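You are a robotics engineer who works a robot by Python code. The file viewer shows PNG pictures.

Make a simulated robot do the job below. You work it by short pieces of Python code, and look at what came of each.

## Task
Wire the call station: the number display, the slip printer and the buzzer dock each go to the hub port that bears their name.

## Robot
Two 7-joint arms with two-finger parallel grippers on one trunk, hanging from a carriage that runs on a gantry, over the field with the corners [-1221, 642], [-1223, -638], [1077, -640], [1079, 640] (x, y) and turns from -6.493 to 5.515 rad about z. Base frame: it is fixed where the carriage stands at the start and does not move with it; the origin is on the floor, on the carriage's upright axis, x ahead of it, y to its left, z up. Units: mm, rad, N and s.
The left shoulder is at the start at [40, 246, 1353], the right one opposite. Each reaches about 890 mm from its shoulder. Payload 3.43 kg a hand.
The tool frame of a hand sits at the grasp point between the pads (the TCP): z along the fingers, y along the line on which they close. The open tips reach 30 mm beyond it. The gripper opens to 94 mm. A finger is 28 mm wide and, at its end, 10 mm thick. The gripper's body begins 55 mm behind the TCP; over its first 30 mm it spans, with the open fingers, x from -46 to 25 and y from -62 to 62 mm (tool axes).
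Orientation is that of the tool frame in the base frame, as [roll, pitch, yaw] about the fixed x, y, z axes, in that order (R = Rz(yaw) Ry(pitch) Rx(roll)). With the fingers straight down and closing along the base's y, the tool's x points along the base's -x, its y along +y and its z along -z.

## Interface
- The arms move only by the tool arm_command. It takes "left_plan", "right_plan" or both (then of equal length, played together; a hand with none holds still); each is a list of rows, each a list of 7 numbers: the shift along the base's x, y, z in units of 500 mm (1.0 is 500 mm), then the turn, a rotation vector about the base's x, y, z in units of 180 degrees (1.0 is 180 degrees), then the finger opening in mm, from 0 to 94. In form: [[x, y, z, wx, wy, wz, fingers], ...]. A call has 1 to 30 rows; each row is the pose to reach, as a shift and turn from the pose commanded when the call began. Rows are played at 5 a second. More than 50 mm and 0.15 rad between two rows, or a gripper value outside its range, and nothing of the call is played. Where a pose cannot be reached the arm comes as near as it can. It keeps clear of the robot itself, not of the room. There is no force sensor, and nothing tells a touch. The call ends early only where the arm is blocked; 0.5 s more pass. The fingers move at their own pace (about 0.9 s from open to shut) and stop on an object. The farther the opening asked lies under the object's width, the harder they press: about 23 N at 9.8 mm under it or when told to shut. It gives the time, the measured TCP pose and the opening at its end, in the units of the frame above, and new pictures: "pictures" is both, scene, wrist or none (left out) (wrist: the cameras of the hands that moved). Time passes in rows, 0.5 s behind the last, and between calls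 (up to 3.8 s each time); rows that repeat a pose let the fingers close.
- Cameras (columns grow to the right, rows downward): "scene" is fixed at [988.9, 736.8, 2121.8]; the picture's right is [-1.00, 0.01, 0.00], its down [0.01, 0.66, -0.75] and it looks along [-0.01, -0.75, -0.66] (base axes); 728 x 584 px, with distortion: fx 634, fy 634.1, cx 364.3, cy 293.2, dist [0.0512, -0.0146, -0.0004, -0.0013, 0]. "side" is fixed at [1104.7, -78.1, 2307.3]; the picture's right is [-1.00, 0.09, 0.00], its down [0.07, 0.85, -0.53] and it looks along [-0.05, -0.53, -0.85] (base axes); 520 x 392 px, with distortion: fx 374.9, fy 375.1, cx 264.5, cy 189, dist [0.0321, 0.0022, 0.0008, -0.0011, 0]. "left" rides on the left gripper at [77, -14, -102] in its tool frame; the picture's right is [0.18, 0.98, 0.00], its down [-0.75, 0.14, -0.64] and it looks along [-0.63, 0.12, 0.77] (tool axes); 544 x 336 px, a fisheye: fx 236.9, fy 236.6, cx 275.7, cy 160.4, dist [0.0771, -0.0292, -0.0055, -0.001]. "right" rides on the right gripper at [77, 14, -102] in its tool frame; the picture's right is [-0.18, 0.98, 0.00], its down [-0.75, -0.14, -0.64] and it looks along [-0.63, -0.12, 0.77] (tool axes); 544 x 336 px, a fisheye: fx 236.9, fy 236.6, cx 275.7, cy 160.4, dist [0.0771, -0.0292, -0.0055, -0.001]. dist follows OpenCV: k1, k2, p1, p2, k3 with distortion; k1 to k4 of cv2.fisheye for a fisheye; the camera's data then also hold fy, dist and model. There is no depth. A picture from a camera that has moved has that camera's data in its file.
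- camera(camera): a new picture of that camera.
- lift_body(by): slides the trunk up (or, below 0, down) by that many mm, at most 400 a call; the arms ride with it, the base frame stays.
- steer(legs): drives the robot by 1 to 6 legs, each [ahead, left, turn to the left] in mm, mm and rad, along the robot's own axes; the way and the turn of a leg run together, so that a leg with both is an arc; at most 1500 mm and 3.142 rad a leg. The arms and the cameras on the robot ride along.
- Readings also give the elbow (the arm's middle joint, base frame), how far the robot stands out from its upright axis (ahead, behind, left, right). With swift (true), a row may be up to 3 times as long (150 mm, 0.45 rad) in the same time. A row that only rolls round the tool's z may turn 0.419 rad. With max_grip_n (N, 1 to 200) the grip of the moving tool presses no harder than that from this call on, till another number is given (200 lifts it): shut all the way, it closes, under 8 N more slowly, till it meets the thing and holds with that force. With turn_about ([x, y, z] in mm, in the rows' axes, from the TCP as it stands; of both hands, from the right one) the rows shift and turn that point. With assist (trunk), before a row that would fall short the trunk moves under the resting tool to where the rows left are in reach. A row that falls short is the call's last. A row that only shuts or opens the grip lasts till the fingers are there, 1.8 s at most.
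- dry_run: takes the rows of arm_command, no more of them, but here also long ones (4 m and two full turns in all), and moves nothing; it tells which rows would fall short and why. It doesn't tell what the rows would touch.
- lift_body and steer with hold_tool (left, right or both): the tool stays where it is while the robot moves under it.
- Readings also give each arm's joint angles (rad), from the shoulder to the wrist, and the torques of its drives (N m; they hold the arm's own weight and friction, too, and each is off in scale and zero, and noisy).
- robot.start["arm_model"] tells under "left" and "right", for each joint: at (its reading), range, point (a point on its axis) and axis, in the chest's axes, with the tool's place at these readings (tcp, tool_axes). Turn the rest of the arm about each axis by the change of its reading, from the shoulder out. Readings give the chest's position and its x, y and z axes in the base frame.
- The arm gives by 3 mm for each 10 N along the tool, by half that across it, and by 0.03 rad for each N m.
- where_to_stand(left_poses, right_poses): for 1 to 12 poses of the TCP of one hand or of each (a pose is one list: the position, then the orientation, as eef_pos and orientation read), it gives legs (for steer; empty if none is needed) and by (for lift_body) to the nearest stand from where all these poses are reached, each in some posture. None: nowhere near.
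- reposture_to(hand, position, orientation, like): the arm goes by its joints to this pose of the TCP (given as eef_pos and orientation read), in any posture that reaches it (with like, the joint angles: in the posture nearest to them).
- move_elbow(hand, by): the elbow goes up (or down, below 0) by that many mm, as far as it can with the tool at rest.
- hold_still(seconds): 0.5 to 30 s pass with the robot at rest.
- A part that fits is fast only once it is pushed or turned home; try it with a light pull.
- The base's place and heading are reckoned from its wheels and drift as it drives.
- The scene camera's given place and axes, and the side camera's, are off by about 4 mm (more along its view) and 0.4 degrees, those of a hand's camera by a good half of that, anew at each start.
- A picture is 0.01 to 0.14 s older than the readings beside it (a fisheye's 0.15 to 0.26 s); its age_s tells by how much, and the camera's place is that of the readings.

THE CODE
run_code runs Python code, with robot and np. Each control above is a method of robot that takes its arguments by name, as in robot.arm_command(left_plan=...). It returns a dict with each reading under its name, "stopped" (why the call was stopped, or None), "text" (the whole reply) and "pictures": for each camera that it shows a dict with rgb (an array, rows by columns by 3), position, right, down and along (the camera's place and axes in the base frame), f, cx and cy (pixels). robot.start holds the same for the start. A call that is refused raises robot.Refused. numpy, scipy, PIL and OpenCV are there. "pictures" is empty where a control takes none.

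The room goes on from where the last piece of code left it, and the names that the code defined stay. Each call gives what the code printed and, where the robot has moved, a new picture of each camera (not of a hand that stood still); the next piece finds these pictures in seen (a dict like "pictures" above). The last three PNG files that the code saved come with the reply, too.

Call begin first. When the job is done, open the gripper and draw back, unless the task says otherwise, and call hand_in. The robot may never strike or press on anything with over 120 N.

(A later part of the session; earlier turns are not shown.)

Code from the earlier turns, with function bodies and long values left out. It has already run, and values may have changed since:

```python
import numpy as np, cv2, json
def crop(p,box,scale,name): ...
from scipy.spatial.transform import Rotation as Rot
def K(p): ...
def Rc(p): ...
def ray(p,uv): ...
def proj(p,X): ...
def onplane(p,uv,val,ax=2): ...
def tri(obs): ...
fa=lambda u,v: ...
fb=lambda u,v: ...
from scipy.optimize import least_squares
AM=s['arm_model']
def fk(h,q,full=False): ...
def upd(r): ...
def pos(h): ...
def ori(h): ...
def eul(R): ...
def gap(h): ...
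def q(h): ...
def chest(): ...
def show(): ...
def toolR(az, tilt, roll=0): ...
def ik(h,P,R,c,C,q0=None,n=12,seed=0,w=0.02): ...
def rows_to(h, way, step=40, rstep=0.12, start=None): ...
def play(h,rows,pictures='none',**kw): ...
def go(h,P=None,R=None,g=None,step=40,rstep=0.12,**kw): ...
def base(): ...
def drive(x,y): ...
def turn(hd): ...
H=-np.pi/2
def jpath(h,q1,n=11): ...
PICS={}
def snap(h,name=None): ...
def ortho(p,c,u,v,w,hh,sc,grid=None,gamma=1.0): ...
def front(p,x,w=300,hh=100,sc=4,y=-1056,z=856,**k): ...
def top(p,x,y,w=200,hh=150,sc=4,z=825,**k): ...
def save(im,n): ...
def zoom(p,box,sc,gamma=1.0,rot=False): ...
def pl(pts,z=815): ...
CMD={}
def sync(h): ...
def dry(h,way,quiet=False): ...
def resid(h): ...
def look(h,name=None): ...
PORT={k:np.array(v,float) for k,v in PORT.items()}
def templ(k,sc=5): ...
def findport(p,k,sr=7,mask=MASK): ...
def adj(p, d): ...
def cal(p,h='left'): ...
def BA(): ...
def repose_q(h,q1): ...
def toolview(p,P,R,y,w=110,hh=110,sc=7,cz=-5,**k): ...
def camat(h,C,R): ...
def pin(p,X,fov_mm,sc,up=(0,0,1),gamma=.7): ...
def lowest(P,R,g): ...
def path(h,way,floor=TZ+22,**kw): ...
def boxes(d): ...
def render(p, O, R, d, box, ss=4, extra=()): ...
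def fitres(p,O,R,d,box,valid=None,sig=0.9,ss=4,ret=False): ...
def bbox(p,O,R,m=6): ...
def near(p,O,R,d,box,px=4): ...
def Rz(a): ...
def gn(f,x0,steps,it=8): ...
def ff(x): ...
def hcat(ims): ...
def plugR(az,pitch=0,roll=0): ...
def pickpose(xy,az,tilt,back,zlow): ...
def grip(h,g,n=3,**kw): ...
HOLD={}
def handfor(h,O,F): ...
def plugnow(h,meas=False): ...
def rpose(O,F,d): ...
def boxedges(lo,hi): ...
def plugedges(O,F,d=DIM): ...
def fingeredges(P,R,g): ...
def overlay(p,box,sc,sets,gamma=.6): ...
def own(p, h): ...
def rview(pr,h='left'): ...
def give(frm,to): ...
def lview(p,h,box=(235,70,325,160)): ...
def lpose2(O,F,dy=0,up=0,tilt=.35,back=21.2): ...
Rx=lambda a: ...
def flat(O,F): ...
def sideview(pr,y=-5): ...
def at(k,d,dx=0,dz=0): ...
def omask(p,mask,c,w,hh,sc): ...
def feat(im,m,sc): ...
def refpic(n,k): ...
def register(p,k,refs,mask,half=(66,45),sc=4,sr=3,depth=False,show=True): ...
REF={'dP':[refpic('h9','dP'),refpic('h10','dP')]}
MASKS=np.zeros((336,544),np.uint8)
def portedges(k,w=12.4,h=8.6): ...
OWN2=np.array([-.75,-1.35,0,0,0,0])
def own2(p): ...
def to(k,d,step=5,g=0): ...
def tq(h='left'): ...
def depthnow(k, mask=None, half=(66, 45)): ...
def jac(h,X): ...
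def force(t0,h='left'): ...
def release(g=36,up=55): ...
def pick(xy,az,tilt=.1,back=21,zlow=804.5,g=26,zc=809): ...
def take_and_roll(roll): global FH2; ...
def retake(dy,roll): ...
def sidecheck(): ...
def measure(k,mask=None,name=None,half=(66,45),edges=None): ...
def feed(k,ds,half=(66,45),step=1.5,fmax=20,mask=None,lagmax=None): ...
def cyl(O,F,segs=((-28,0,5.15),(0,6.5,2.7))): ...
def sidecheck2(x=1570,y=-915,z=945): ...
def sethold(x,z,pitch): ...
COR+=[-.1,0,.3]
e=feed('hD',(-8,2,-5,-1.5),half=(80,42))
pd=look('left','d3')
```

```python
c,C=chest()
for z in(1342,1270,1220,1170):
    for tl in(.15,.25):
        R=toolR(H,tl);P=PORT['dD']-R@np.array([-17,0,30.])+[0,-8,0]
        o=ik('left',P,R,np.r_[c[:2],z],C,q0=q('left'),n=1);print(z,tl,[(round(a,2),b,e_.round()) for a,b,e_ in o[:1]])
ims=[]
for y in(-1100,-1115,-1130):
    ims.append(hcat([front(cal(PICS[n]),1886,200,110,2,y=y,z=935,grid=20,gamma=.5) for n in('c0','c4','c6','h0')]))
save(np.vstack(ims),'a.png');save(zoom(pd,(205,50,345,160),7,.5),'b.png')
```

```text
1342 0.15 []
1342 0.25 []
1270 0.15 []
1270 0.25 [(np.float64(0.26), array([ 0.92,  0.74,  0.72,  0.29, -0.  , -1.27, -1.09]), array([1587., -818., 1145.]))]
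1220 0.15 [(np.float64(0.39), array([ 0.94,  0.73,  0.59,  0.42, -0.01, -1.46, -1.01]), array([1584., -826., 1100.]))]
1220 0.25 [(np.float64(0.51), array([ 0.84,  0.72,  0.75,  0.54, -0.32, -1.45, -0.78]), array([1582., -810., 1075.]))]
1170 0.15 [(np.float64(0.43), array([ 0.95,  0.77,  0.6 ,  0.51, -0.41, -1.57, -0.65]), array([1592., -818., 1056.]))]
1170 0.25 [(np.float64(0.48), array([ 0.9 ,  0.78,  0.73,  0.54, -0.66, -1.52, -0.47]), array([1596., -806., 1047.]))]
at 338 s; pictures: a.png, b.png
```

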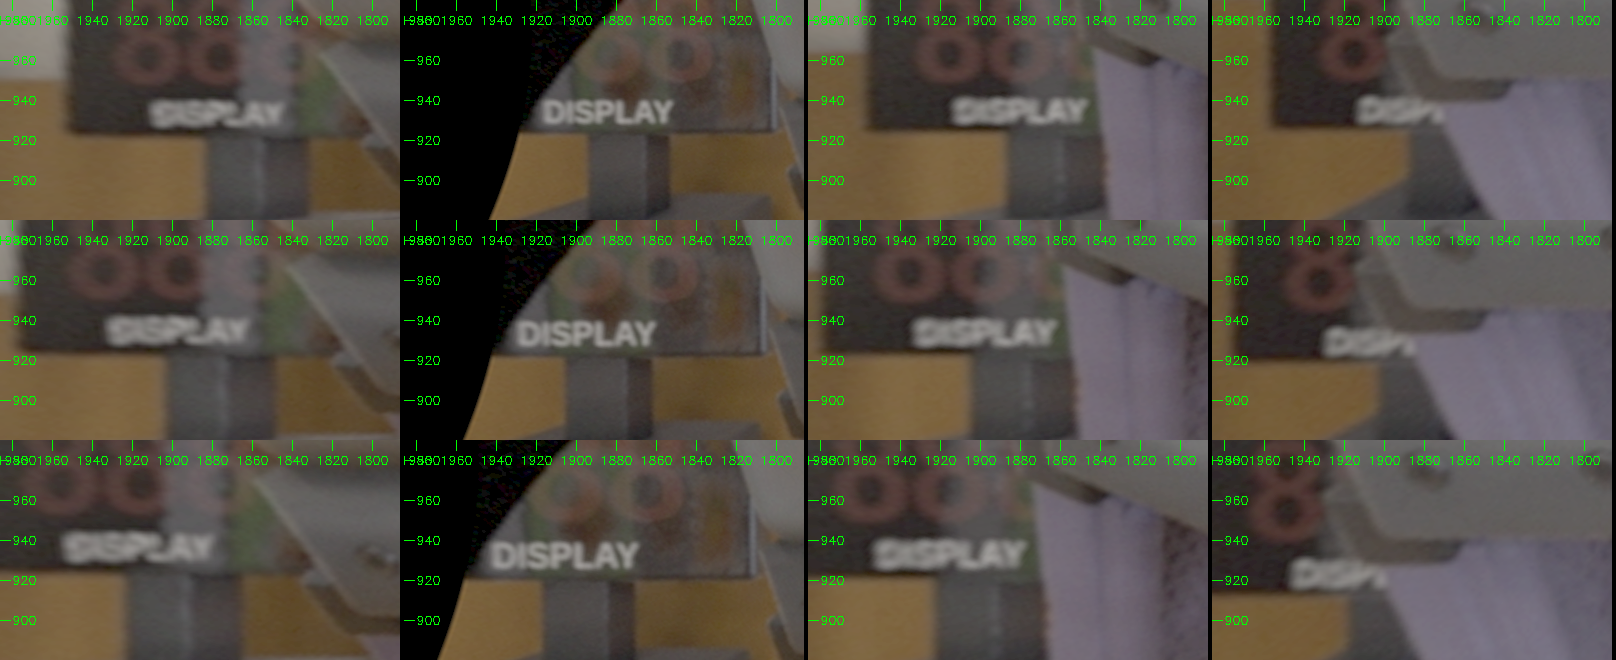

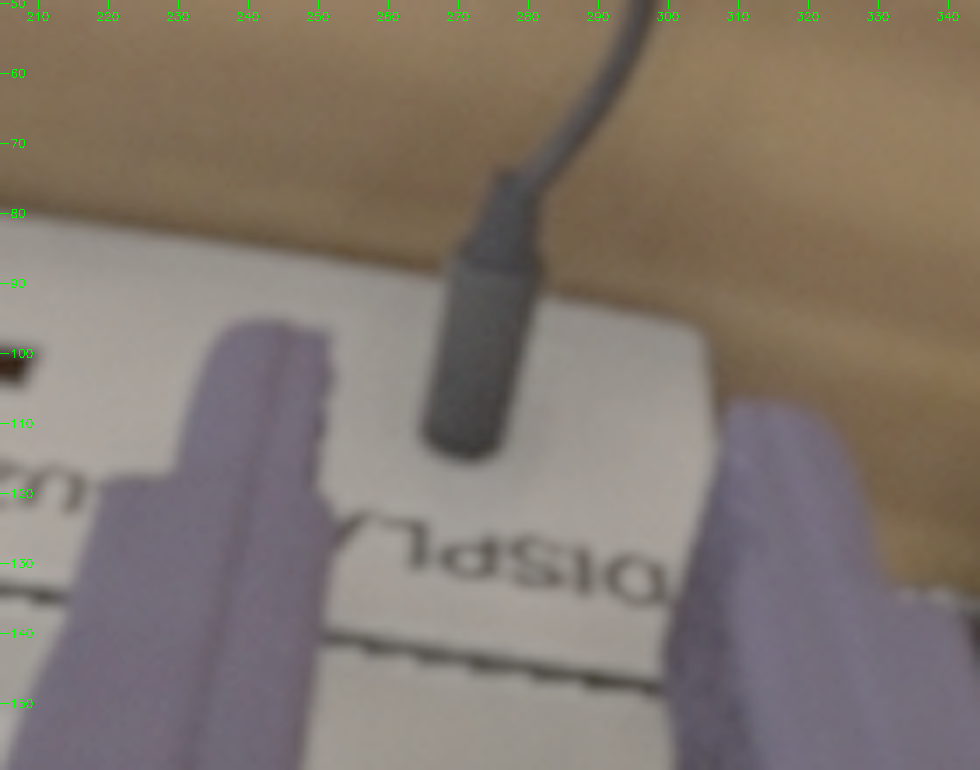

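```python
path('left',[((1800,-950,920),toolR(H,.25),70),((1770,-890,920),toolR(-1.2,.2),70)]);show()
cl,cr=CMD['left'],CMD['right']
r=upd(robot.lift_body(by=-120,hold_tool='both'));show();print(resid('left'),resid('right'))
```

```text
left [1770.8 -890.6  920.6] [-3.14  0.2   1.94] gap 69.6 q [-0.33  1.06  0.46  1.39 -1.35 -0.45  1.34] elb [1619.0, -588.2, 1188.8]
right [1300.2 -900.1  976.6] [-3.14  0.9   3.14] gap 60.1 q [ 0.86  0.27 -1.57  1.93 -0.52 -0.57  1.08] elb [807.7, -966.0, 1123.7]
base [1072.0, -632.2, -1.449] chest [1072.9, -634.9, 1340.6] out [372.0, 94.0, 744.0, 360.0] t 340.4
left [1770.6 -889.4  921.8] [-3.14  0.2   1.94] gap 69.6 q [-0.75  1.31  0.86  1.57 -1.46 -0.2   1.6 ] elb [1651.0, -575.0, 1163.8]
right [1300.  -899.5  976.4] [-3.14  0.9   3.14] gap 60.1 q [ 1.06  0.21 -1.4   2.09 -0.88 -0.59  1.51] elb [829.1, -1005.2, 1063.3]
base [1072.0, -632.2, -1.449] chest [1073.7, -634.1, 1224.5] out [412.0, 94.0, 719.0, 356.0] t 342.9
[ 0.6   0.6   1.8  -1.72 -1.1  -0.51] [ 0.    0.5   1.4  -0.99  5.   -2.84]
at 343 s; pictures: scene, left, side
```

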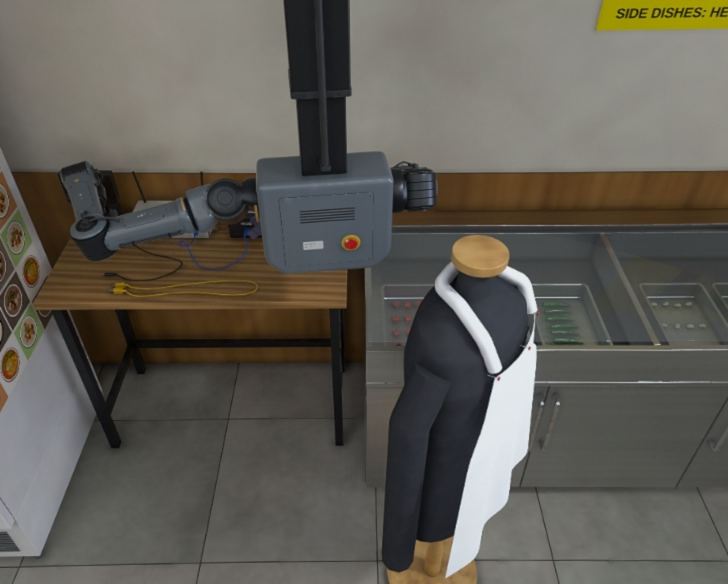

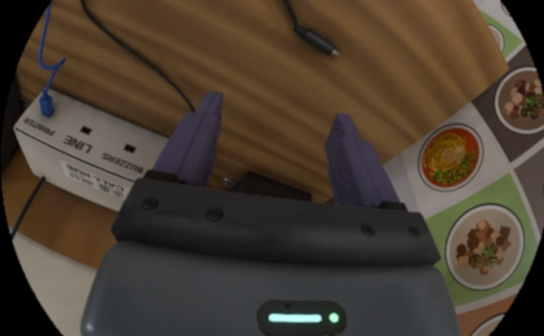

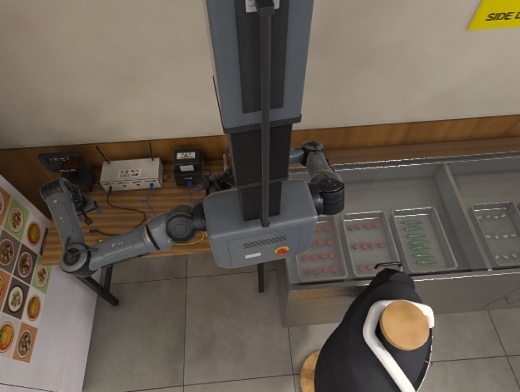

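```python
r=upd(robot.move_elbow(hand='left',by=110));show();print(resid('left'))
R=toolR(H,.2);Pd=PORT['dD']-R@np.array([-17,0,30.])
dry('left',[(Pd+[-40,80,30],R,94),(Pd+[20,40,10],R,94),(Pd+[0,-9,0],R,0)])
P,Rp=pickpose((1807,-862.5),.03,.18,20,802)
dry('left',[(P+[0,0,30],Rp,30),(P,Rp,30),(P+[0,0,50],Rp,0),((1700,-910,930),toolR(-.8,.2),0),((1570,-890,970),R,0),(Pd+[-40,80,30],R,0),(Pd+[0,-9,0],R,0)])
```

```text
left [1770.5 -889.3  921.4] [-3.14  0.2   1.94] gap 69.6 q [-1.08  1.36  1.07  1.6  -1.35 -0.11  1.64] elb [1653.8, -574.3, 1190.2]
right [1300.1 -900.2  976.8] [-3.14  0.9   3.14] gap 60.1 q [ 1.06  0.21 -1.39  2.09 -0.88 -0.59  1.51] elb [829.1, -1005.2, 1063.3]
base [1072.0, -632.2, -1.449] chest [1073.7, -634.1, 1224.9] out [412.0, 94.0, 715.0, 356.0] t 343.9
[ 0.5   0.7   1.4   0.14 -0.37 -0.51]
left hand would fall short: row 4, 5 (row 4: joint 1 at its end (1 is at the shoulder); short by 23.0 mm and 0.0 rad; another posture of the arm reaches the last pose; with assist the robot looks for a place from which the rows are in reach)
left hand would fall short: row 16, 17, 18, 19, 25 (row 16: joint 1, 5 at its end (1 is at the shoulder); short by 9.0 mm and 0.052 rad; another posture of the arm reaches the last pose; with assist the robot looks for a place from which the rows are in reach)
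at 344 s; pictures: scene, side
```

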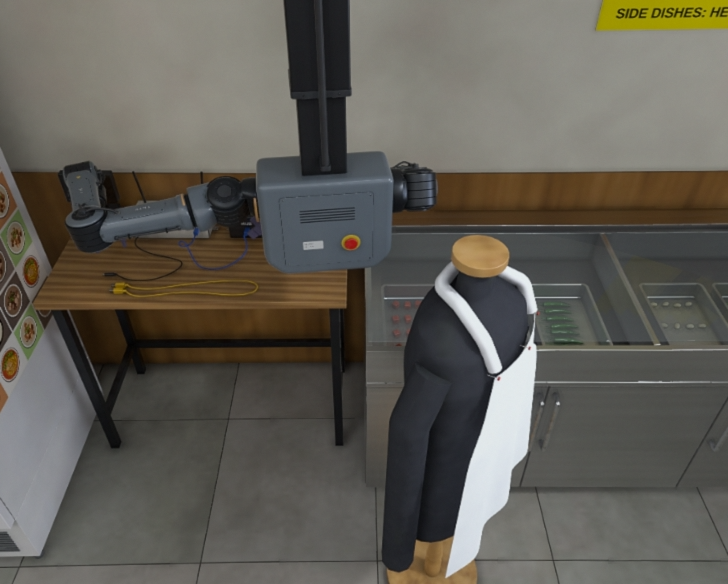

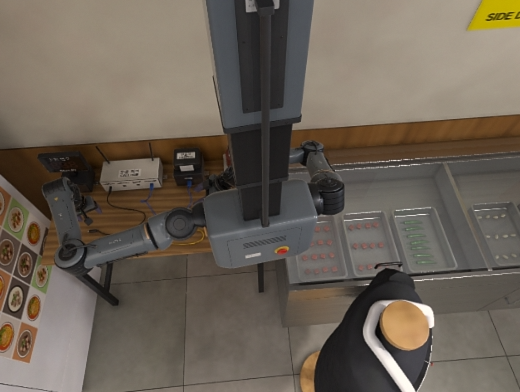

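```python
def ikq1(h,P,R,j,val,q0):
    c,C=chest();rg=np.array(AM[h]['range']);Pc=C.T@(np.array(P)-c);Rr=C.T@R
    def f(qq):
        p,T=fk(h,qq);return np.r_[(p-Pc)/100,Rot.from_matrix(T@Rr.T).as_rotvec()*2,.1*(qq[j]-val)]
    so=least_squares(f,np.clip(q0,rg[:,0]+1e-3,rg[:,1]-1e-3),bounds=(rg[:,0],rg[:,1]));return so.x,np.linalg.norm(so.fun[:6])
Pn,Rn=np.array([1790,-900,930.]),toolR(-1.2,.2)
for v in(0,.5,1.0):print(ikq1('left',Pn,Rn,0,v,[v,1.6,-v,1.5,-1,0,1.6]))
qn=ikq1('left',Pn,Rn,0,.7,[.7,1.6,-.7,1.5,-1,0,1.6])[0];jpath('left',qn,7)
```

```text
(array([ 0.  ,  1.96, -0.63,  1.63, -0.73,  0.29,  1.93]), np.float64(2.2729010221989838e-13))
(array([ 0.5 ,  1.78, -0.84,  1.57, -1.04,  0.14,  1.76]), np.float64(4.7044929486036667e-11))
(array([ 1.  ,  1.72, -1.2 ,  1.55, -1.17,  0.06,  1.69]), np.float64(2.4790503427237278e-12))
0.0 [1772. -889.  921.] wrist [1758. -854. 1107.] elb [1654. -573. 1191.]
0.2 [1742. -926.  906.] wrist [1739. -888. 1092.] elb [1658. -601. 1188.]
0.3 [1726. -951.  904.] wrist [1727. -913. 1091.] elb [1661. -622. 1197.]
0.5 [1727. -962.  911.] wrist [1725. -924. 1097.] elb [1663. -634. 1214.]
0.7 [1742. -956.  920.] wrist [1735. -920. 1107.] elb [1663. -633. 1235.]
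0.8 [1765. -935.  929.] wrist [1754. -900. 1115.] elb [1661. -620. 1252.]
1.0 [1790. -900.  930.] wrist [1776. -865. 1116.] elb [1658. -597. 1261.]
at 344 s; pictures: none, as the robot has not moved
```

```python
repose_q('left',qn)
R=toolR(H,.2)
dry('left',[(Pd+[-40,80,30],R,94),(Pd+[20,40,10],R,94),(Pd+[0,-9,0],R,0)])
dry('left',[(P+[0,0,30],Rp,30),(P,Rp,30),(P+[0,0,50],Rp,0),((1700,-910,930),toolR(-.8,.2),0),((1590,-890,950),R,0),(Pd+[-40,80,30],R,0),(Pd+[0,-9,0],R,0)])
```

```text
left resid [ 0.43 -1.71  0.7  11.66 -2.43 -2.32] [-1.18  1.44  1.12  1.5  -1.32 -0.06  1.61]
left hand would fall short: row 4, 5 (row 4: joint 1 at its end (1 is at the shoulder); short by 31.0 mm and 0.0 rad; another posture of the arm reaches the last pose; with assist the robot looks for a place from which the rows are in reach)
left hand would fall short: row 25 (row 25: joint 1 at its end (1 is at the shoulder); short by 52.0 mm and 0.0 rad; another posture of the arm reaches the last pose; with assist the robot looks for a place from which the rows are in reach)
at 348 s; pictures: scene, left, side
```

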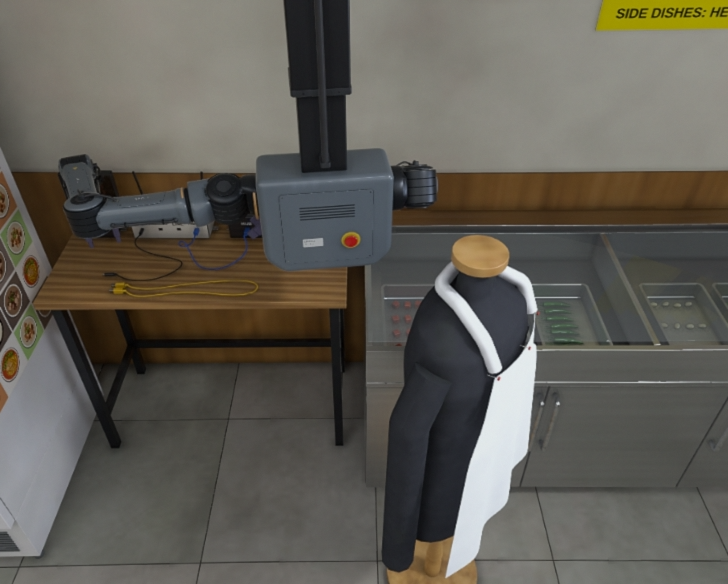

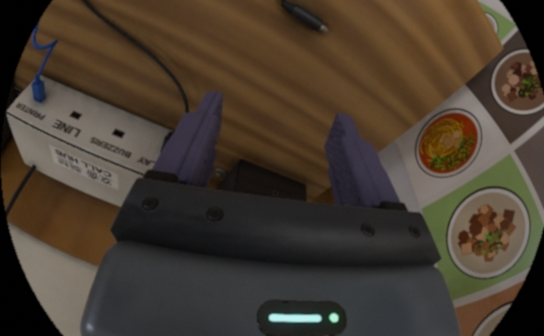

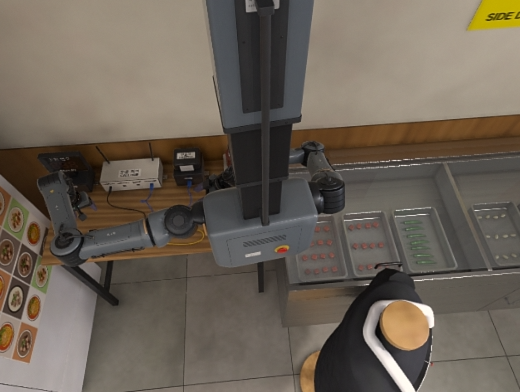

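```python
Pn,Rn=np.array([1850,-960,930.]),toolR(H,.3)
for x in ik('left',Pn,Rn,*chest(),n=10):print(x)
for v in(.5,1.0,1.3):print(ikq1('left',Pn,Rn,0,v,[v,1.4,-v,.9,-1,0,1.2]))
qn=ikq1('left',Pn,Rn,0,1.0,[1,1.4,-1,.9,-1,0,1.2])[0];jpath('left',qn,9)
```

```text
(np.float64(0.6116235052788851), array([-0.54,  1.87, -0.11,  1.21, -0.67,  0.52,  1.46]), array([1655.14, -683.19, 1299.1 ]))
(np.float64(0.28678312942905104), array([ 1.33,  1.49, -1.47,  1.06, -1.18,  0.2 ,  1.06]), array([1662.89, -665.35, 1222.26]))
(np.float64(0.24971634527056352), array([2.11, 0.77, 2.32, 1.19, 0.77, 0.48, 2.52]), array([1597.45, -822.52, 1331.79]))
(np.float64(0.14466482037137718), array([ 0.59,  0.47,  1.02,  1.28, -0.02, -1.86, -1.18]), array([1520.02, -800.57, 1002.24]))
(array([ 0.5 ,  1.36, -0.32,  0.96, -1.38, -0.07,  0.89]), np.float64(2.0924906714351426e-13))
(array([ 1.  ,  1.47, -1.08,  1.04, -1.23,  0.15,  1.02]), np.float64(4.070229827769447e-13))
(array([ 1.3 ,  1.49, -1.43,  1.06, -1.18,  0.2 ,  1.06]), np.float64(5.6621335414229015e-12))
0.0 [1790. -903.  931.] wrist [1776. -870. 1118.] elb [1659. -595. 1214.]
0.1 [1790. -910.  918.] wrist [1784. -874. 1105.] elb [1659. -603. 1204.]
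0.2 [1791. -920.  909.] wrist [1791. -880. 1094.] elb [1660. -612. 1197.]
0.4 [1793. -930.  903.] wrist [1797. -888. 1088.] elb [1660. -623. 1193.]
0.5 [1797. -941.  901.] wrist [1805. -895. 1085.] elb [1661. -634. 1192.]
0.6 [1805. -950.  903.] wrist [1813. -902. 1086.] elb [1661. -645. 1194.]
0.8 [1817. -957.  909.] wrist [1824. -906. 1092.] elb [1662. -654. 1199.]
0.9 [1832. -960.  918.] wrist [1836. -907. 1100.] elb [1662. -661. 1205.]
1.0 [1850. -960.  930.] wrist [1850. -904. 1112.] elb [1662. -666. 1213.]
at 348 s; pictures: none, as the robot has not moved
```

```python
qa=q('left')
for a in(.25,.5,.75,1.):
    repose_q('left',qa+(qn-qa)*a);print('wanted',qa+(qn-qa)*a)
R=toolR(H,.2)
dry('left',[(Pd+[-40,80,30],R,94),(Pd+[20,40,10],R,94),(Pd+[0,-9,0],R,0)])
```

```text
left resid [0.61 0.31 1.82 1.37 0.42 0.47] [-0.9   1.49  0.78  1.4  -1.24  0.04  1.5 ]
wanted [-0.63  1.44  0.57  1.39 -1.29 -0.01  1.47]
left resid [ 0.03  0.47  2.01  5.03 -2.94  2.89] [-0.07  1.44  0.02  1.26 -1.29  0.02  1.31]
wanted [-0.09  1.45  0.02  1.27 -1.27  0.05  1.32]
left resid [ 0.1   0.22 -0.4  -0.61  3.14  0.36] [ 0.39  1.44 -0.43  1.13 -1.27  0.07  1.14]
wanted [ 0.46  1.46 -0.53  1.15 -1.25  0.1   1.17]
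left resid [-0.22  0.19 -0.56 -2.34  0.34 -1.07] [ 0.82  1.45 -0.86  1.02 -1.24  0.12  0.99]
wanted [ 1.    1.47 -1.08  1.04 -1.23  0.15  1.02]
every row is in reach
at 356 s; pictures: scene, left, side
```

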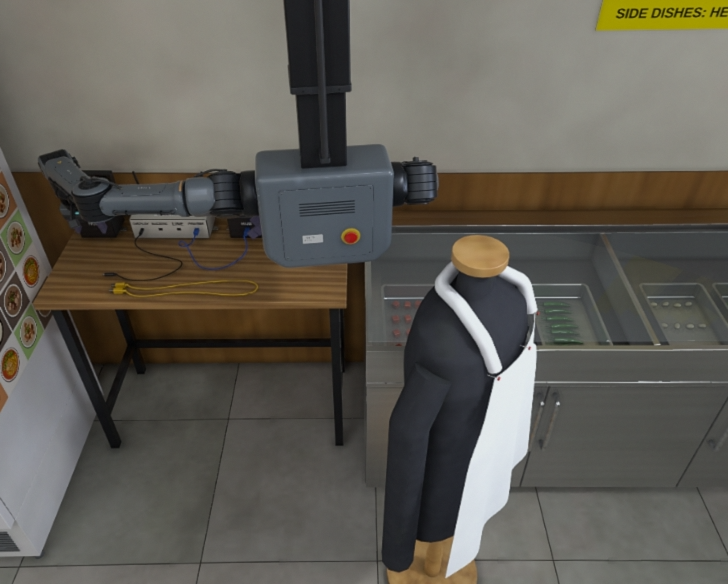

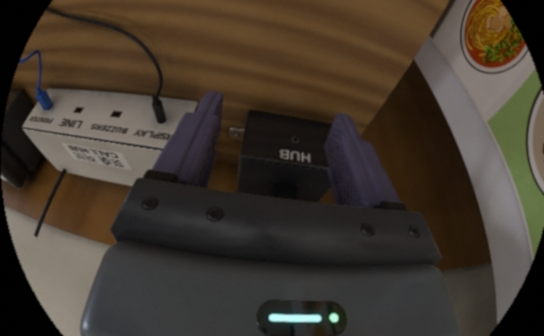

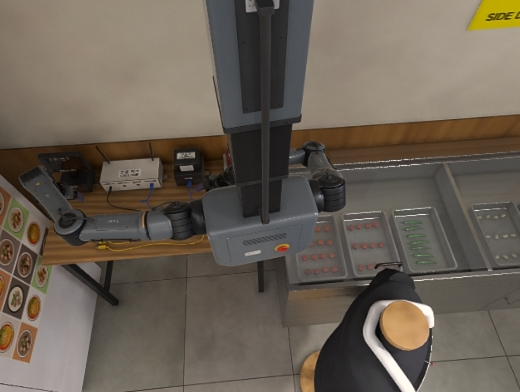

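```python
show();RES=[]
path('left',[((1865,-1005,880),toolR(H,.2),94)]);look('left','e2')
path('left',[((1892,-1010,875),toolR(H,.2),94)]);look('left','e3');print(q('left'))
path('left',[((1885,-990,872),toolR(H,.6),94)]);look('left','e4')
obs=[]
for n in('e2','e3','e4','h4'):
    f=findport(cal(PICS[n]),'dD');print(f);obs.append((cal(PICS[n]),f[0]))
print(tri(obs))
path('left',[((1840,-930,900),toolR(-1.3,.2),70),((1795,-870,865),toolR(-1.0,.1),70)]);look('left','k3')
path('left',[((1785,-862,865),toolR(0,.15),50)]);look('left','k4');show();print(np.mean([e for h,P,e in RES],0))
save(hcat([top(adj(cal(PICS[n]),OWN2),1795,-862,70,50,10,z=807,grid=5,gamma=.5) for n in('k3','k4')]),'a.png')
```

```text
left [1849.9 -958.5  934.6] [-3.14  0.3   1.57] gap 69.6 q [ 0.82  1.45 -0.86  1.02 -1.24  0.12  0.99] elb [1659.9, -666.9, 1213.0]
right [1300.6 -900.1  976.4] [-3.14  0.89  3.14] gap 60.1 q [ 1.01  0.22 -1.41  2.07 -0.83 -0.61  1.43] elb [822.4, -998.9, 1070.3]
base [1072.0, -632.2, -1.449] chest [1074.0, -635.2, 1244.2] out [442.0, 94.0, 792.0, 359.0] t 355.5
[ 1.36  0.93 -2.31  0.25 -0.81  0.91  1.25]
(array([288.17, 164.73]), np.float32(0.90499085), array([ 1885.08, -1064.2 ,   842.27]))
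(array([259.12, 159.88]), np.float32(0.9327471), array([ 1887.22, -1064.2 ,   841.28]))
(array([268.99, 142.33]), np.float32(0.9158013), array([ 1885.9 , -1064.2 ,   840.83]))
(array([295.76, 139.82]), np.float32(0.927131), array([ 1886.43, -1064.2 ,   842.19]))
(array([ 1886.51, -1066.5 ,   840.22]), [array([ 1., -0.]), array([-1.1,  0.6]), array([0.4, 0.3]), array([-0.4, -0.8])])
left [1785.3 -860.1  864.8] [-3.14  0.15 -3.14] gap 49.5 q [ 1.12  1.64 -1.53  1.53 -1.13 -0.1   2.93] elb [1660.2, -612.6, 1240.2]
right [1300.7 -900.   976.6] [-3.14  0.89  3.14] gap 60.1 q [ 1.01  0.22 -1.41  2.07 -0.83 -0.61  1.44] elb [824.4, -995.9, 1067.3]
base [1072.0, -632.2, -1.449] chest [1073.8, -634.5, 1243.2] out [403.0, 94.0, 717.0, 358.0] t 367.5
[ 0.18  1.52  0.18 -0.64  0.69  1.62]
at 367 s; pictures: scene, left, side, a.png
```

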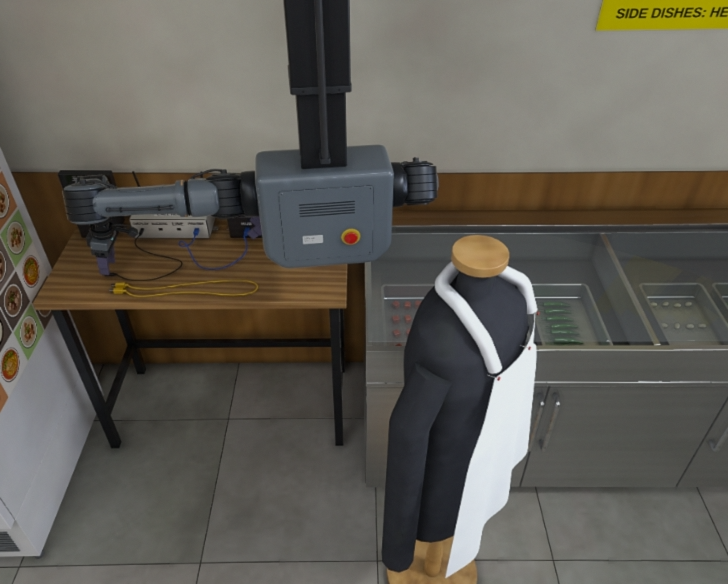

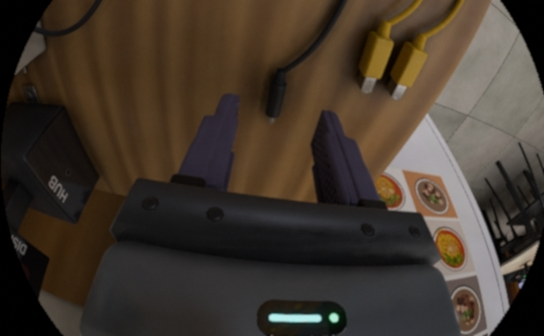

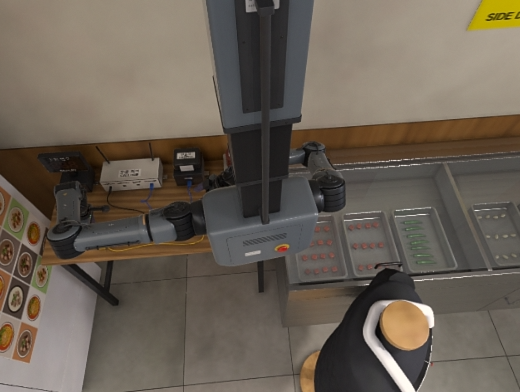

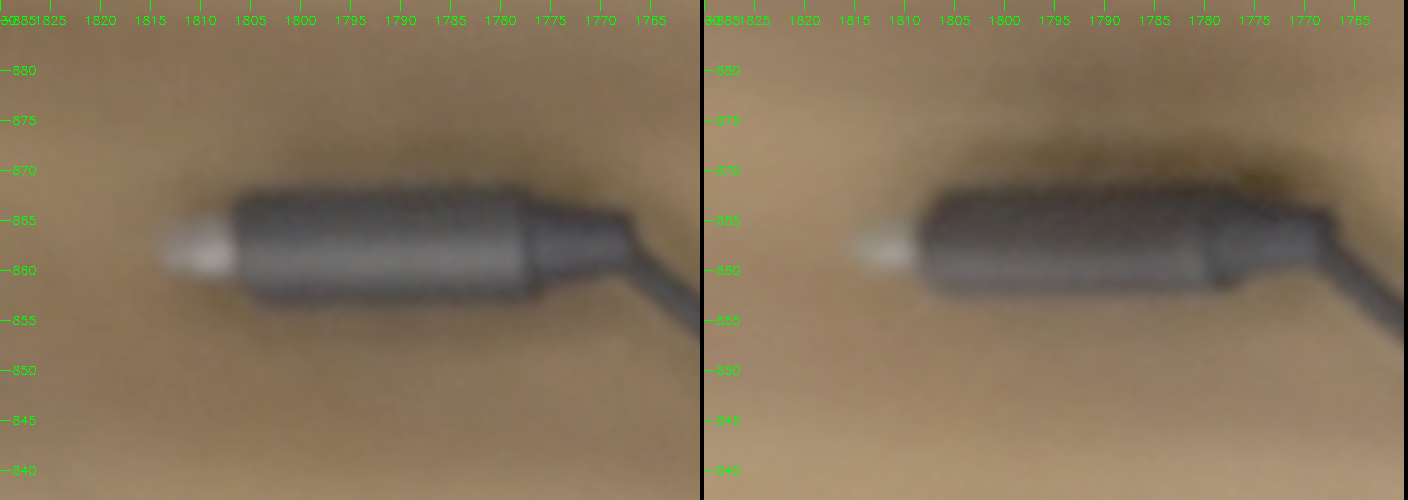

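```python
CMD['left']=(CMD['left'][0]+[.2,1.4,0],CMD['left'][1])
def pick(xy,az,tilt=.1,back=21,zlow=804.5,g=26,zc=809,dy=-.8):
    P,R=pickpose(xy,az,tilt,back,zlow);P=P+R[:,1]*dy
    path('left',[(P+[0,0,28],R,g)]);path('left',[(P+[0,0,6],R,g),(P,R,g)],floor=801,step=6)
    pa=look('left');print(resid('left'))
    HOLD['left']=(R.T@(np.r_[xy,zc]-P)*[1,0,1],R.T@plugR(az));return pa
pa=pick((1805.5,-862.3),.03,tilt=.15,back=18,zlow=801.8,g=24,zc=806.5,dy=0)
im=overlay(own2(pa),(245,85,315,175),8,[(cyl(*plugnow('left',1)),(255,255,0))],.5)
grip('left',0);print(gap('left'))
P,R=CMD['left'];path('left',[(P+[0,0,50],R,0)],step=15,floor=802);pb=look('left');print(gap('left'),HOLD['left'][0])
save(hcat([im,zoom(pa,(245,85,315,175),8,.5),zoom(pb,(245,85,315,175),8,.5)]),'a.png')
x,y,z=1590,-915,930
dry('left',[(*handfor('left',(1720,-900,890),plugR(-.8)),0),(*handfor('left',(x,y,z),plugR(H,0)),0),(*at('dD',120,-100,50),0),(*at('dD',30),0),(*at('dD',-9),0)])
dry('right',[((x-150,y+3,z+25),toolR(0,.88),94),((x-72,y+3,z+2),toolR(0,.88),94)])
```

```text
[-0.83 -1.03 -0.06 -2.53 -1.07 -4.8 ]
10.6
10.6 [-18.19   0.    30.11]
every row is in reach
every row is in reach
at 374 s; pictures: scene, left, side, a.png
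```

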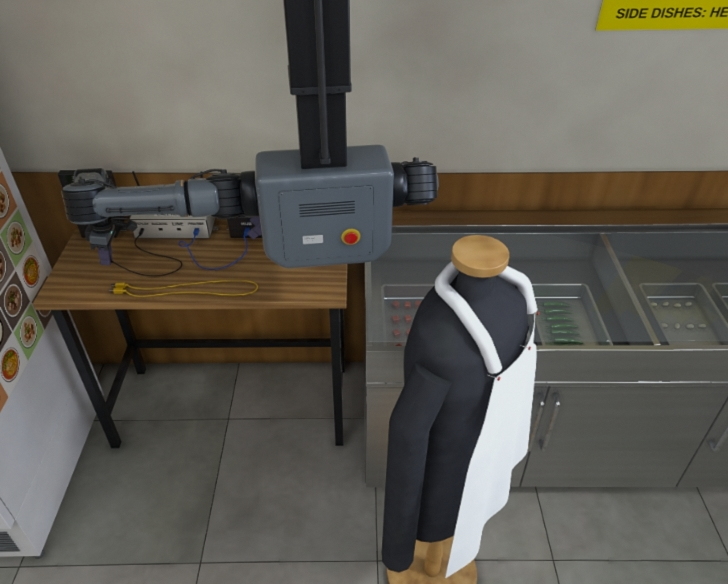

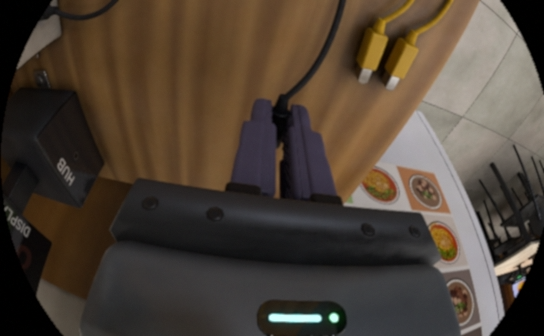

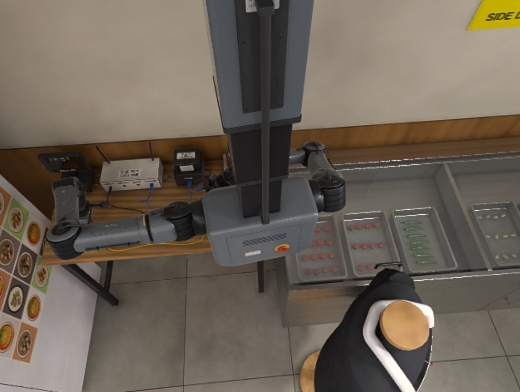

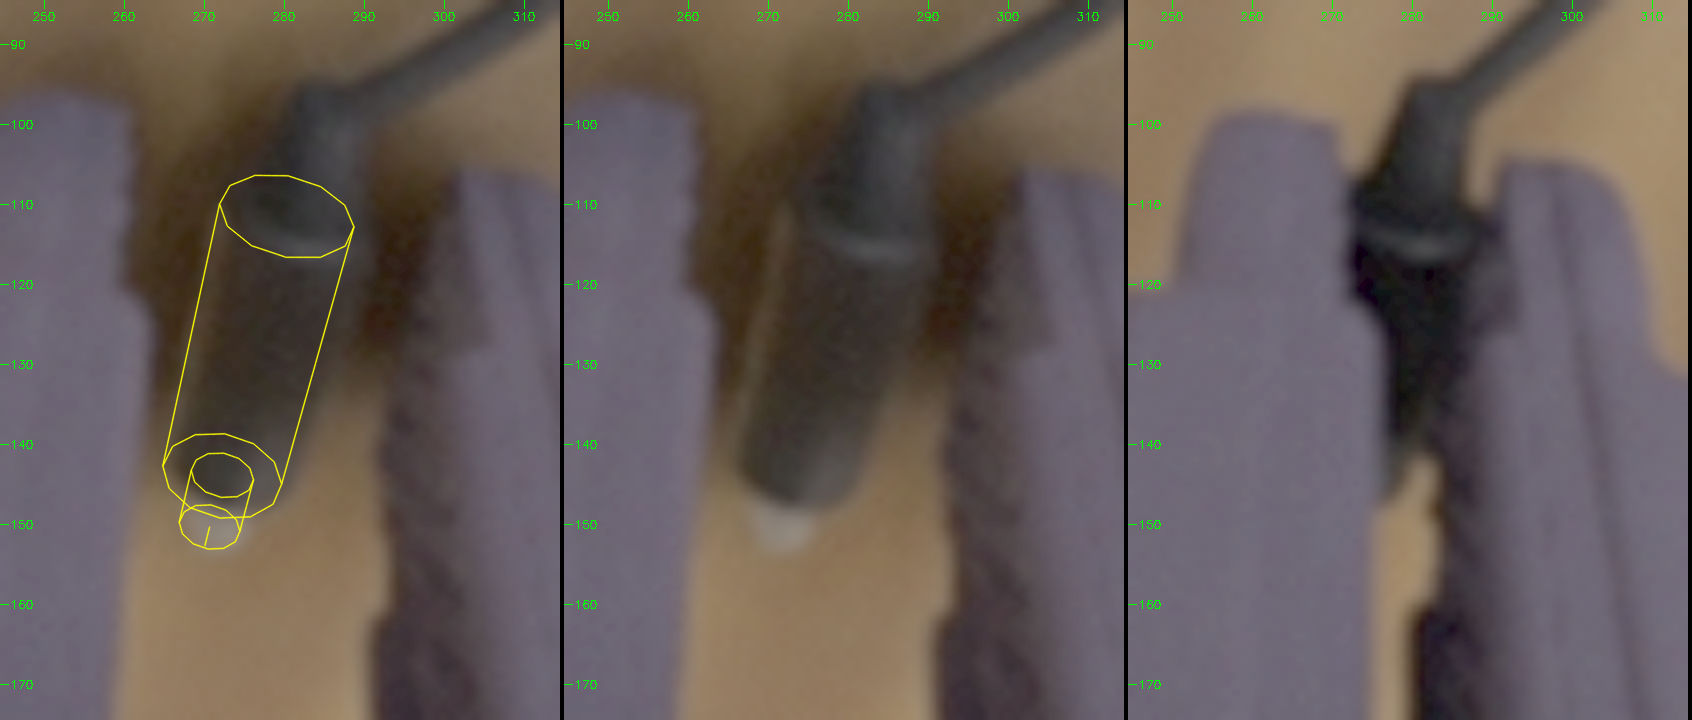

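```python
sethold(-17.8,30.1,.155)
PORT['dD'][0]=1886.2
REF['dD']=[refpic(n,'dD') for n in('e2','e3')]
COR=np.array([-.8,0,-.6])
path('left',[(*handfor('left',(1850,-930,870),plugR(-.8)),0),(*at('dD',70,0,15),0),(*at('dD',26,COR[0],COR[2]),0)],step=20,rstep=.1,floor=815)
e,im=measure('dD',edges=cyl);COR-=(e-[.35,0,-.8])*[1,0,1]
to('dD',13);e,im2=measure('dD',edges=cyl);T0=tq();print(COR,T0);show()
save(hcat([im[:,:560],im2]),'a.png')
p=look('left');o,D=register(own2(p),'dD',REF['dD'],MASKS);register(own2(p),'dD',REF['dD'],MASKS,depth=True)
save(np.vstack([front(x,1886,140,90,6,y=-1064.2,z=841,grid=10,gamma=.5) for x in(REF['dD'][1],o)]),'b.png')
```

```text
register dD [-0.73  0.    1.06] ncc 0.7
nose error [-0.48 17.08  0.57] resid [ 0.9  -2.03  0.21  2.99 -6.52 -0.79]
register dD [-0.27  0.    2.37] ncc 0.72
nose error [-0.21  3.92  0.58] resid [-0.03 -0.83  0.08 -3.   -3.55 -1.24]
[ 0.03  0.   -1.97] [17.71  4.31  0.92 -7.99  0.27 -0.01 -0.07]
left [ 1886.2 -1029.8   866.4] [3.14 0.16 1.57] gap 10.6 q [ 1.33  0.86 -2.54  0.21 -0.56  1.04  1.55] elb [1593.5, -836.0, 1159.3]
right [1300.6 -900.   976.6] [-3.14  0.89  3.14] gap 60.1 q [ 1.01  0.22 -1.41  2.07 -0.83 -0.61  1.43] elb [824.8, -997.9, 1066.8]
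base [1072.0, -632.2, -1.449] chest [1073.8, -634.6, 1243.3] out [527.0, 94.0, 812.0, 359.0] t 380.3
register dD [-0.15  0.    1.28] ncc 0.68
register dD [-0.34  1.36  3.09] ncc 0.71
at 381 s; pictures: scene, left, side, a.png, b.png
```

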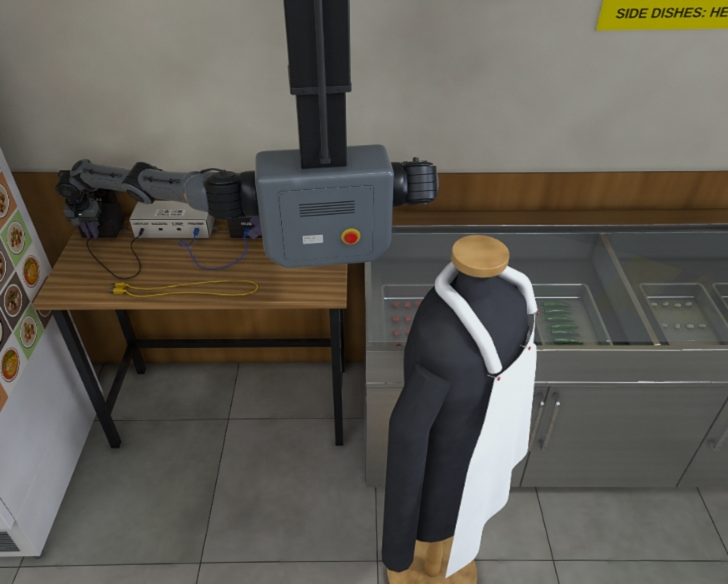

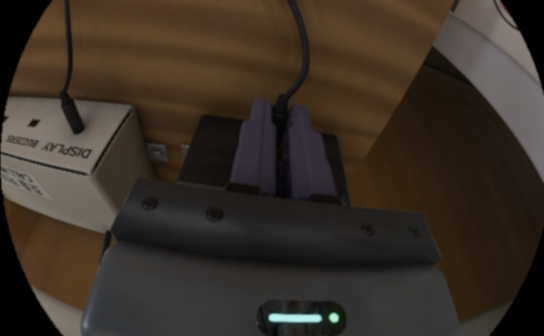

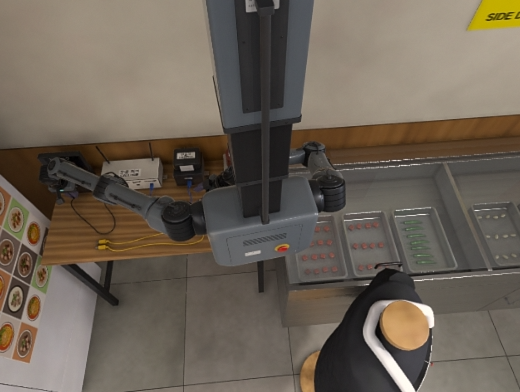

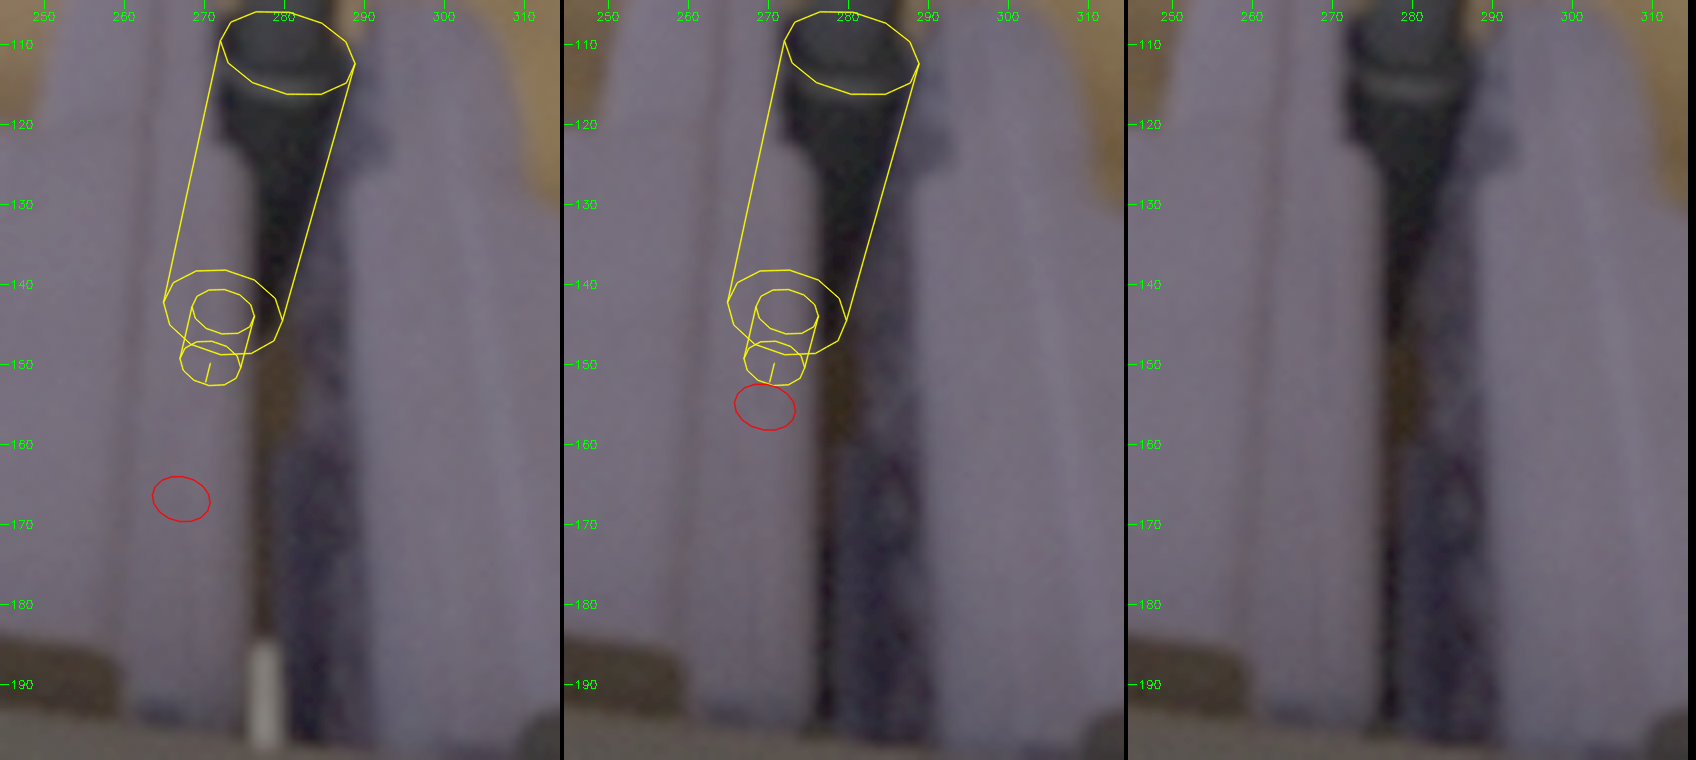

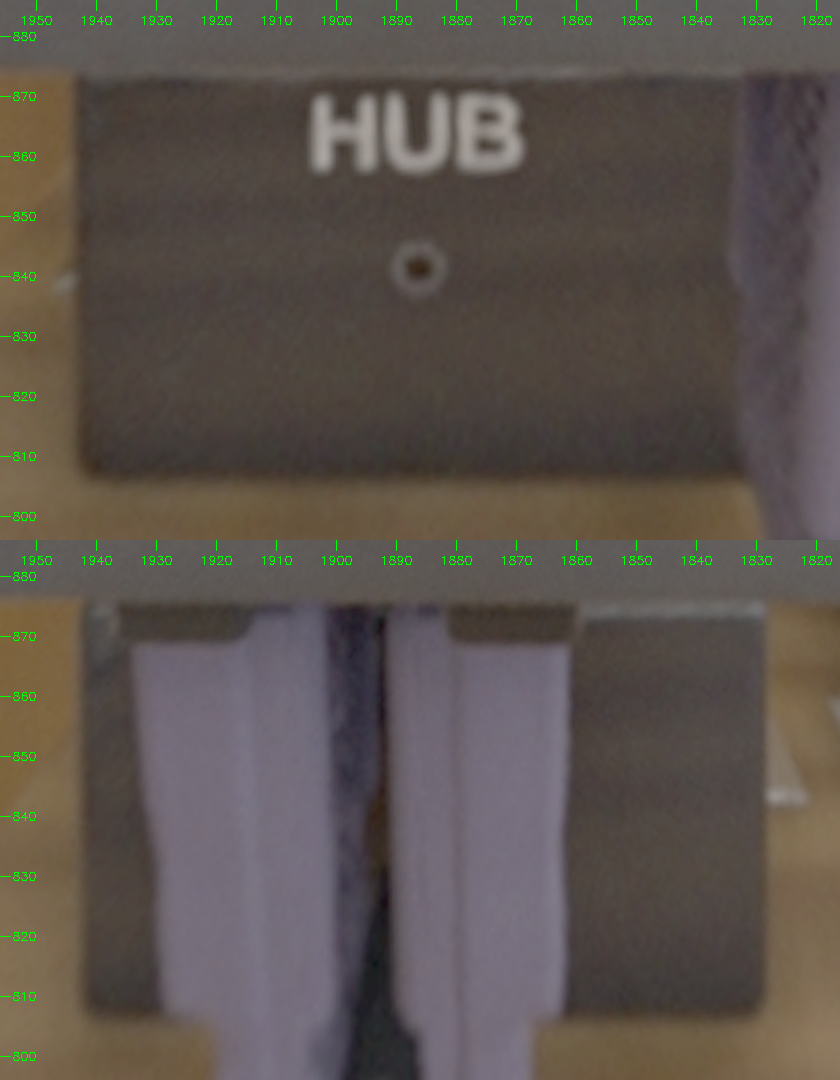

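```python
to('dD',30)
upd(robot.lift_body(by=-55,hold_tool='both'));show();print(resid('left'),resid('right'))
RES=[]
for d in(26,22,18,14):to('dD',d)
m=np.mean([e for h,P,e in RES],0);print(m)
CMD['left']=(CMD['left'][0]+[0,m[1],0],CMD['left'][1])
to('dD',13);e,im=measure('dD',edges=cyl);show()
dry('left',[(*at('dD',-9,COR[0],COR[2]),0)])
```

```text
left [ 1887.8 -1013.9   866. ] [3.14 0.15 1.57] gap 10.6 q [ 1.56  0.95 -2.47  0.36 -0.93  0.88  1.22] elb [1609.4, -825.3, 1165.3]
right [1300.8 -900.   976.3] [-3.14  0.89  3.14] gap 60.1 q [ 1.12  0.18 -1.32  2.12 -0.99 -0.57  1.64] elb [840.5, -1011.9, 1048.3]
base [1072.0, -632.2, -1.449] chest [1074.6, -635.2, 1191.5] out [511.0, 94.0, 815.0, 350.0] t 383.4
[ 1.57 -1.93 -0.32  2.   -2.56 -0.4 ] [ 0.8   0.    1.3  -2.24  6.   -4.4 ]
[-0.26 -2.43 -0.02  2.   -2.56 -0.4 ]
register dD [-0.91  0.    0.22] ncc 0.56
nose error [ 0.54  4.05 -2.63] resid [ 1.37  0.57 -0.82  2.   -2.56 -0.4 ]
left [ 1887.6 -1028.4   865.5] [3.14 0.15 1.57] gap 10.6 q [ 1.52  0.89 -2.56  0.29 -0.82  0.99  1.34] elb [1601.8, -837.6, 1153.6]
right [1300.8 -899.8  976. ] [-3.14  0.89  3.14] gap 60.1 q [ 1.12  0.18 -1.32  2.12 -0.99 -0.57  1.64] elb [840.5, -1011.9, 1048.3]
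base [1072.0, -632.2, -1.449] chest [1074.6, -635.1, 1191.5] out [526.0, 94.0, 813.0, 350.0] t 386.8
left hand would fall short: row 1 (row 1: joint 3 at its end (1 is at the shoulder); short by 18.0 mm and 0.0 rad; another posture of the arm reaches the last pose; with assist the robot looks for a place from which the rows are in reach)
at 387 s; pictures: scene, side
```

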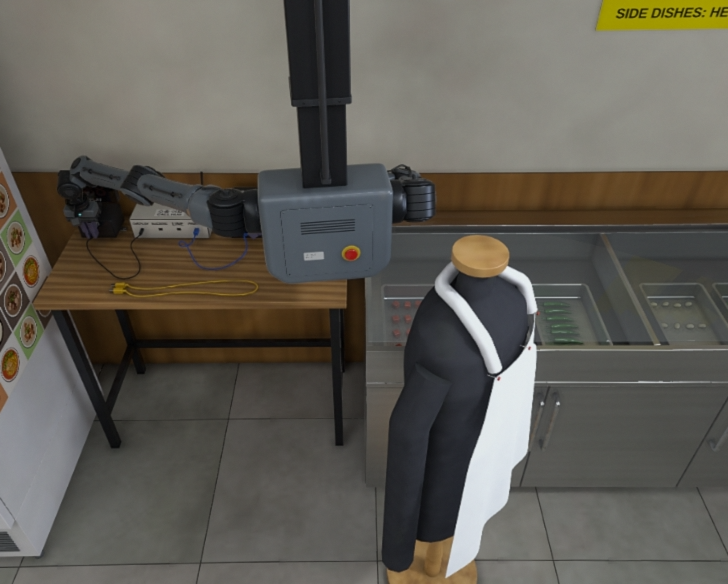

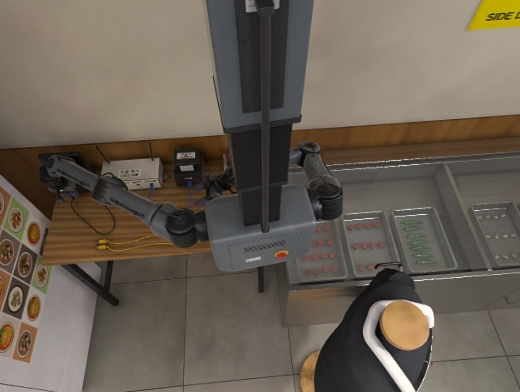

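```python
to('dD',45,step=10)
Pf,Rf=at('dD',-8,COR[0],COR[2]);c,C=chest();print(q('left'))
for z in(1191,1243):
    print(z)
    for x in ik('left',Pf,Rf,np.r_[c[:2],z],C,n=25,w=.004):print('  ',round(x[0],2),x[1],x[2].round())
```

```text
[ 1.6   1.02 -2.35  0.45 -1.03  0.74  1.11]
1191
   0.46 [ 0.98  0.69  0.56  0.49  0.36 -1.53 -1.34] [1577. -840. 1073.]
   0.46 [ 0.9   0.73  0.63  0.54 -0.2  -1.55 -0.84] [1585. -821. 1062.]
   0.26 [ 1.02  0.84  0.48  0.3  -0.59 -1.41 -0.47] [1608. -811. 1103.]
1243
   0.24 [ 0.99  0.75  0.57  0.28 -0.   -1.35 -1.02] [1591. -826. 1135.]
at 388 s; pictures: scene, left, side
```

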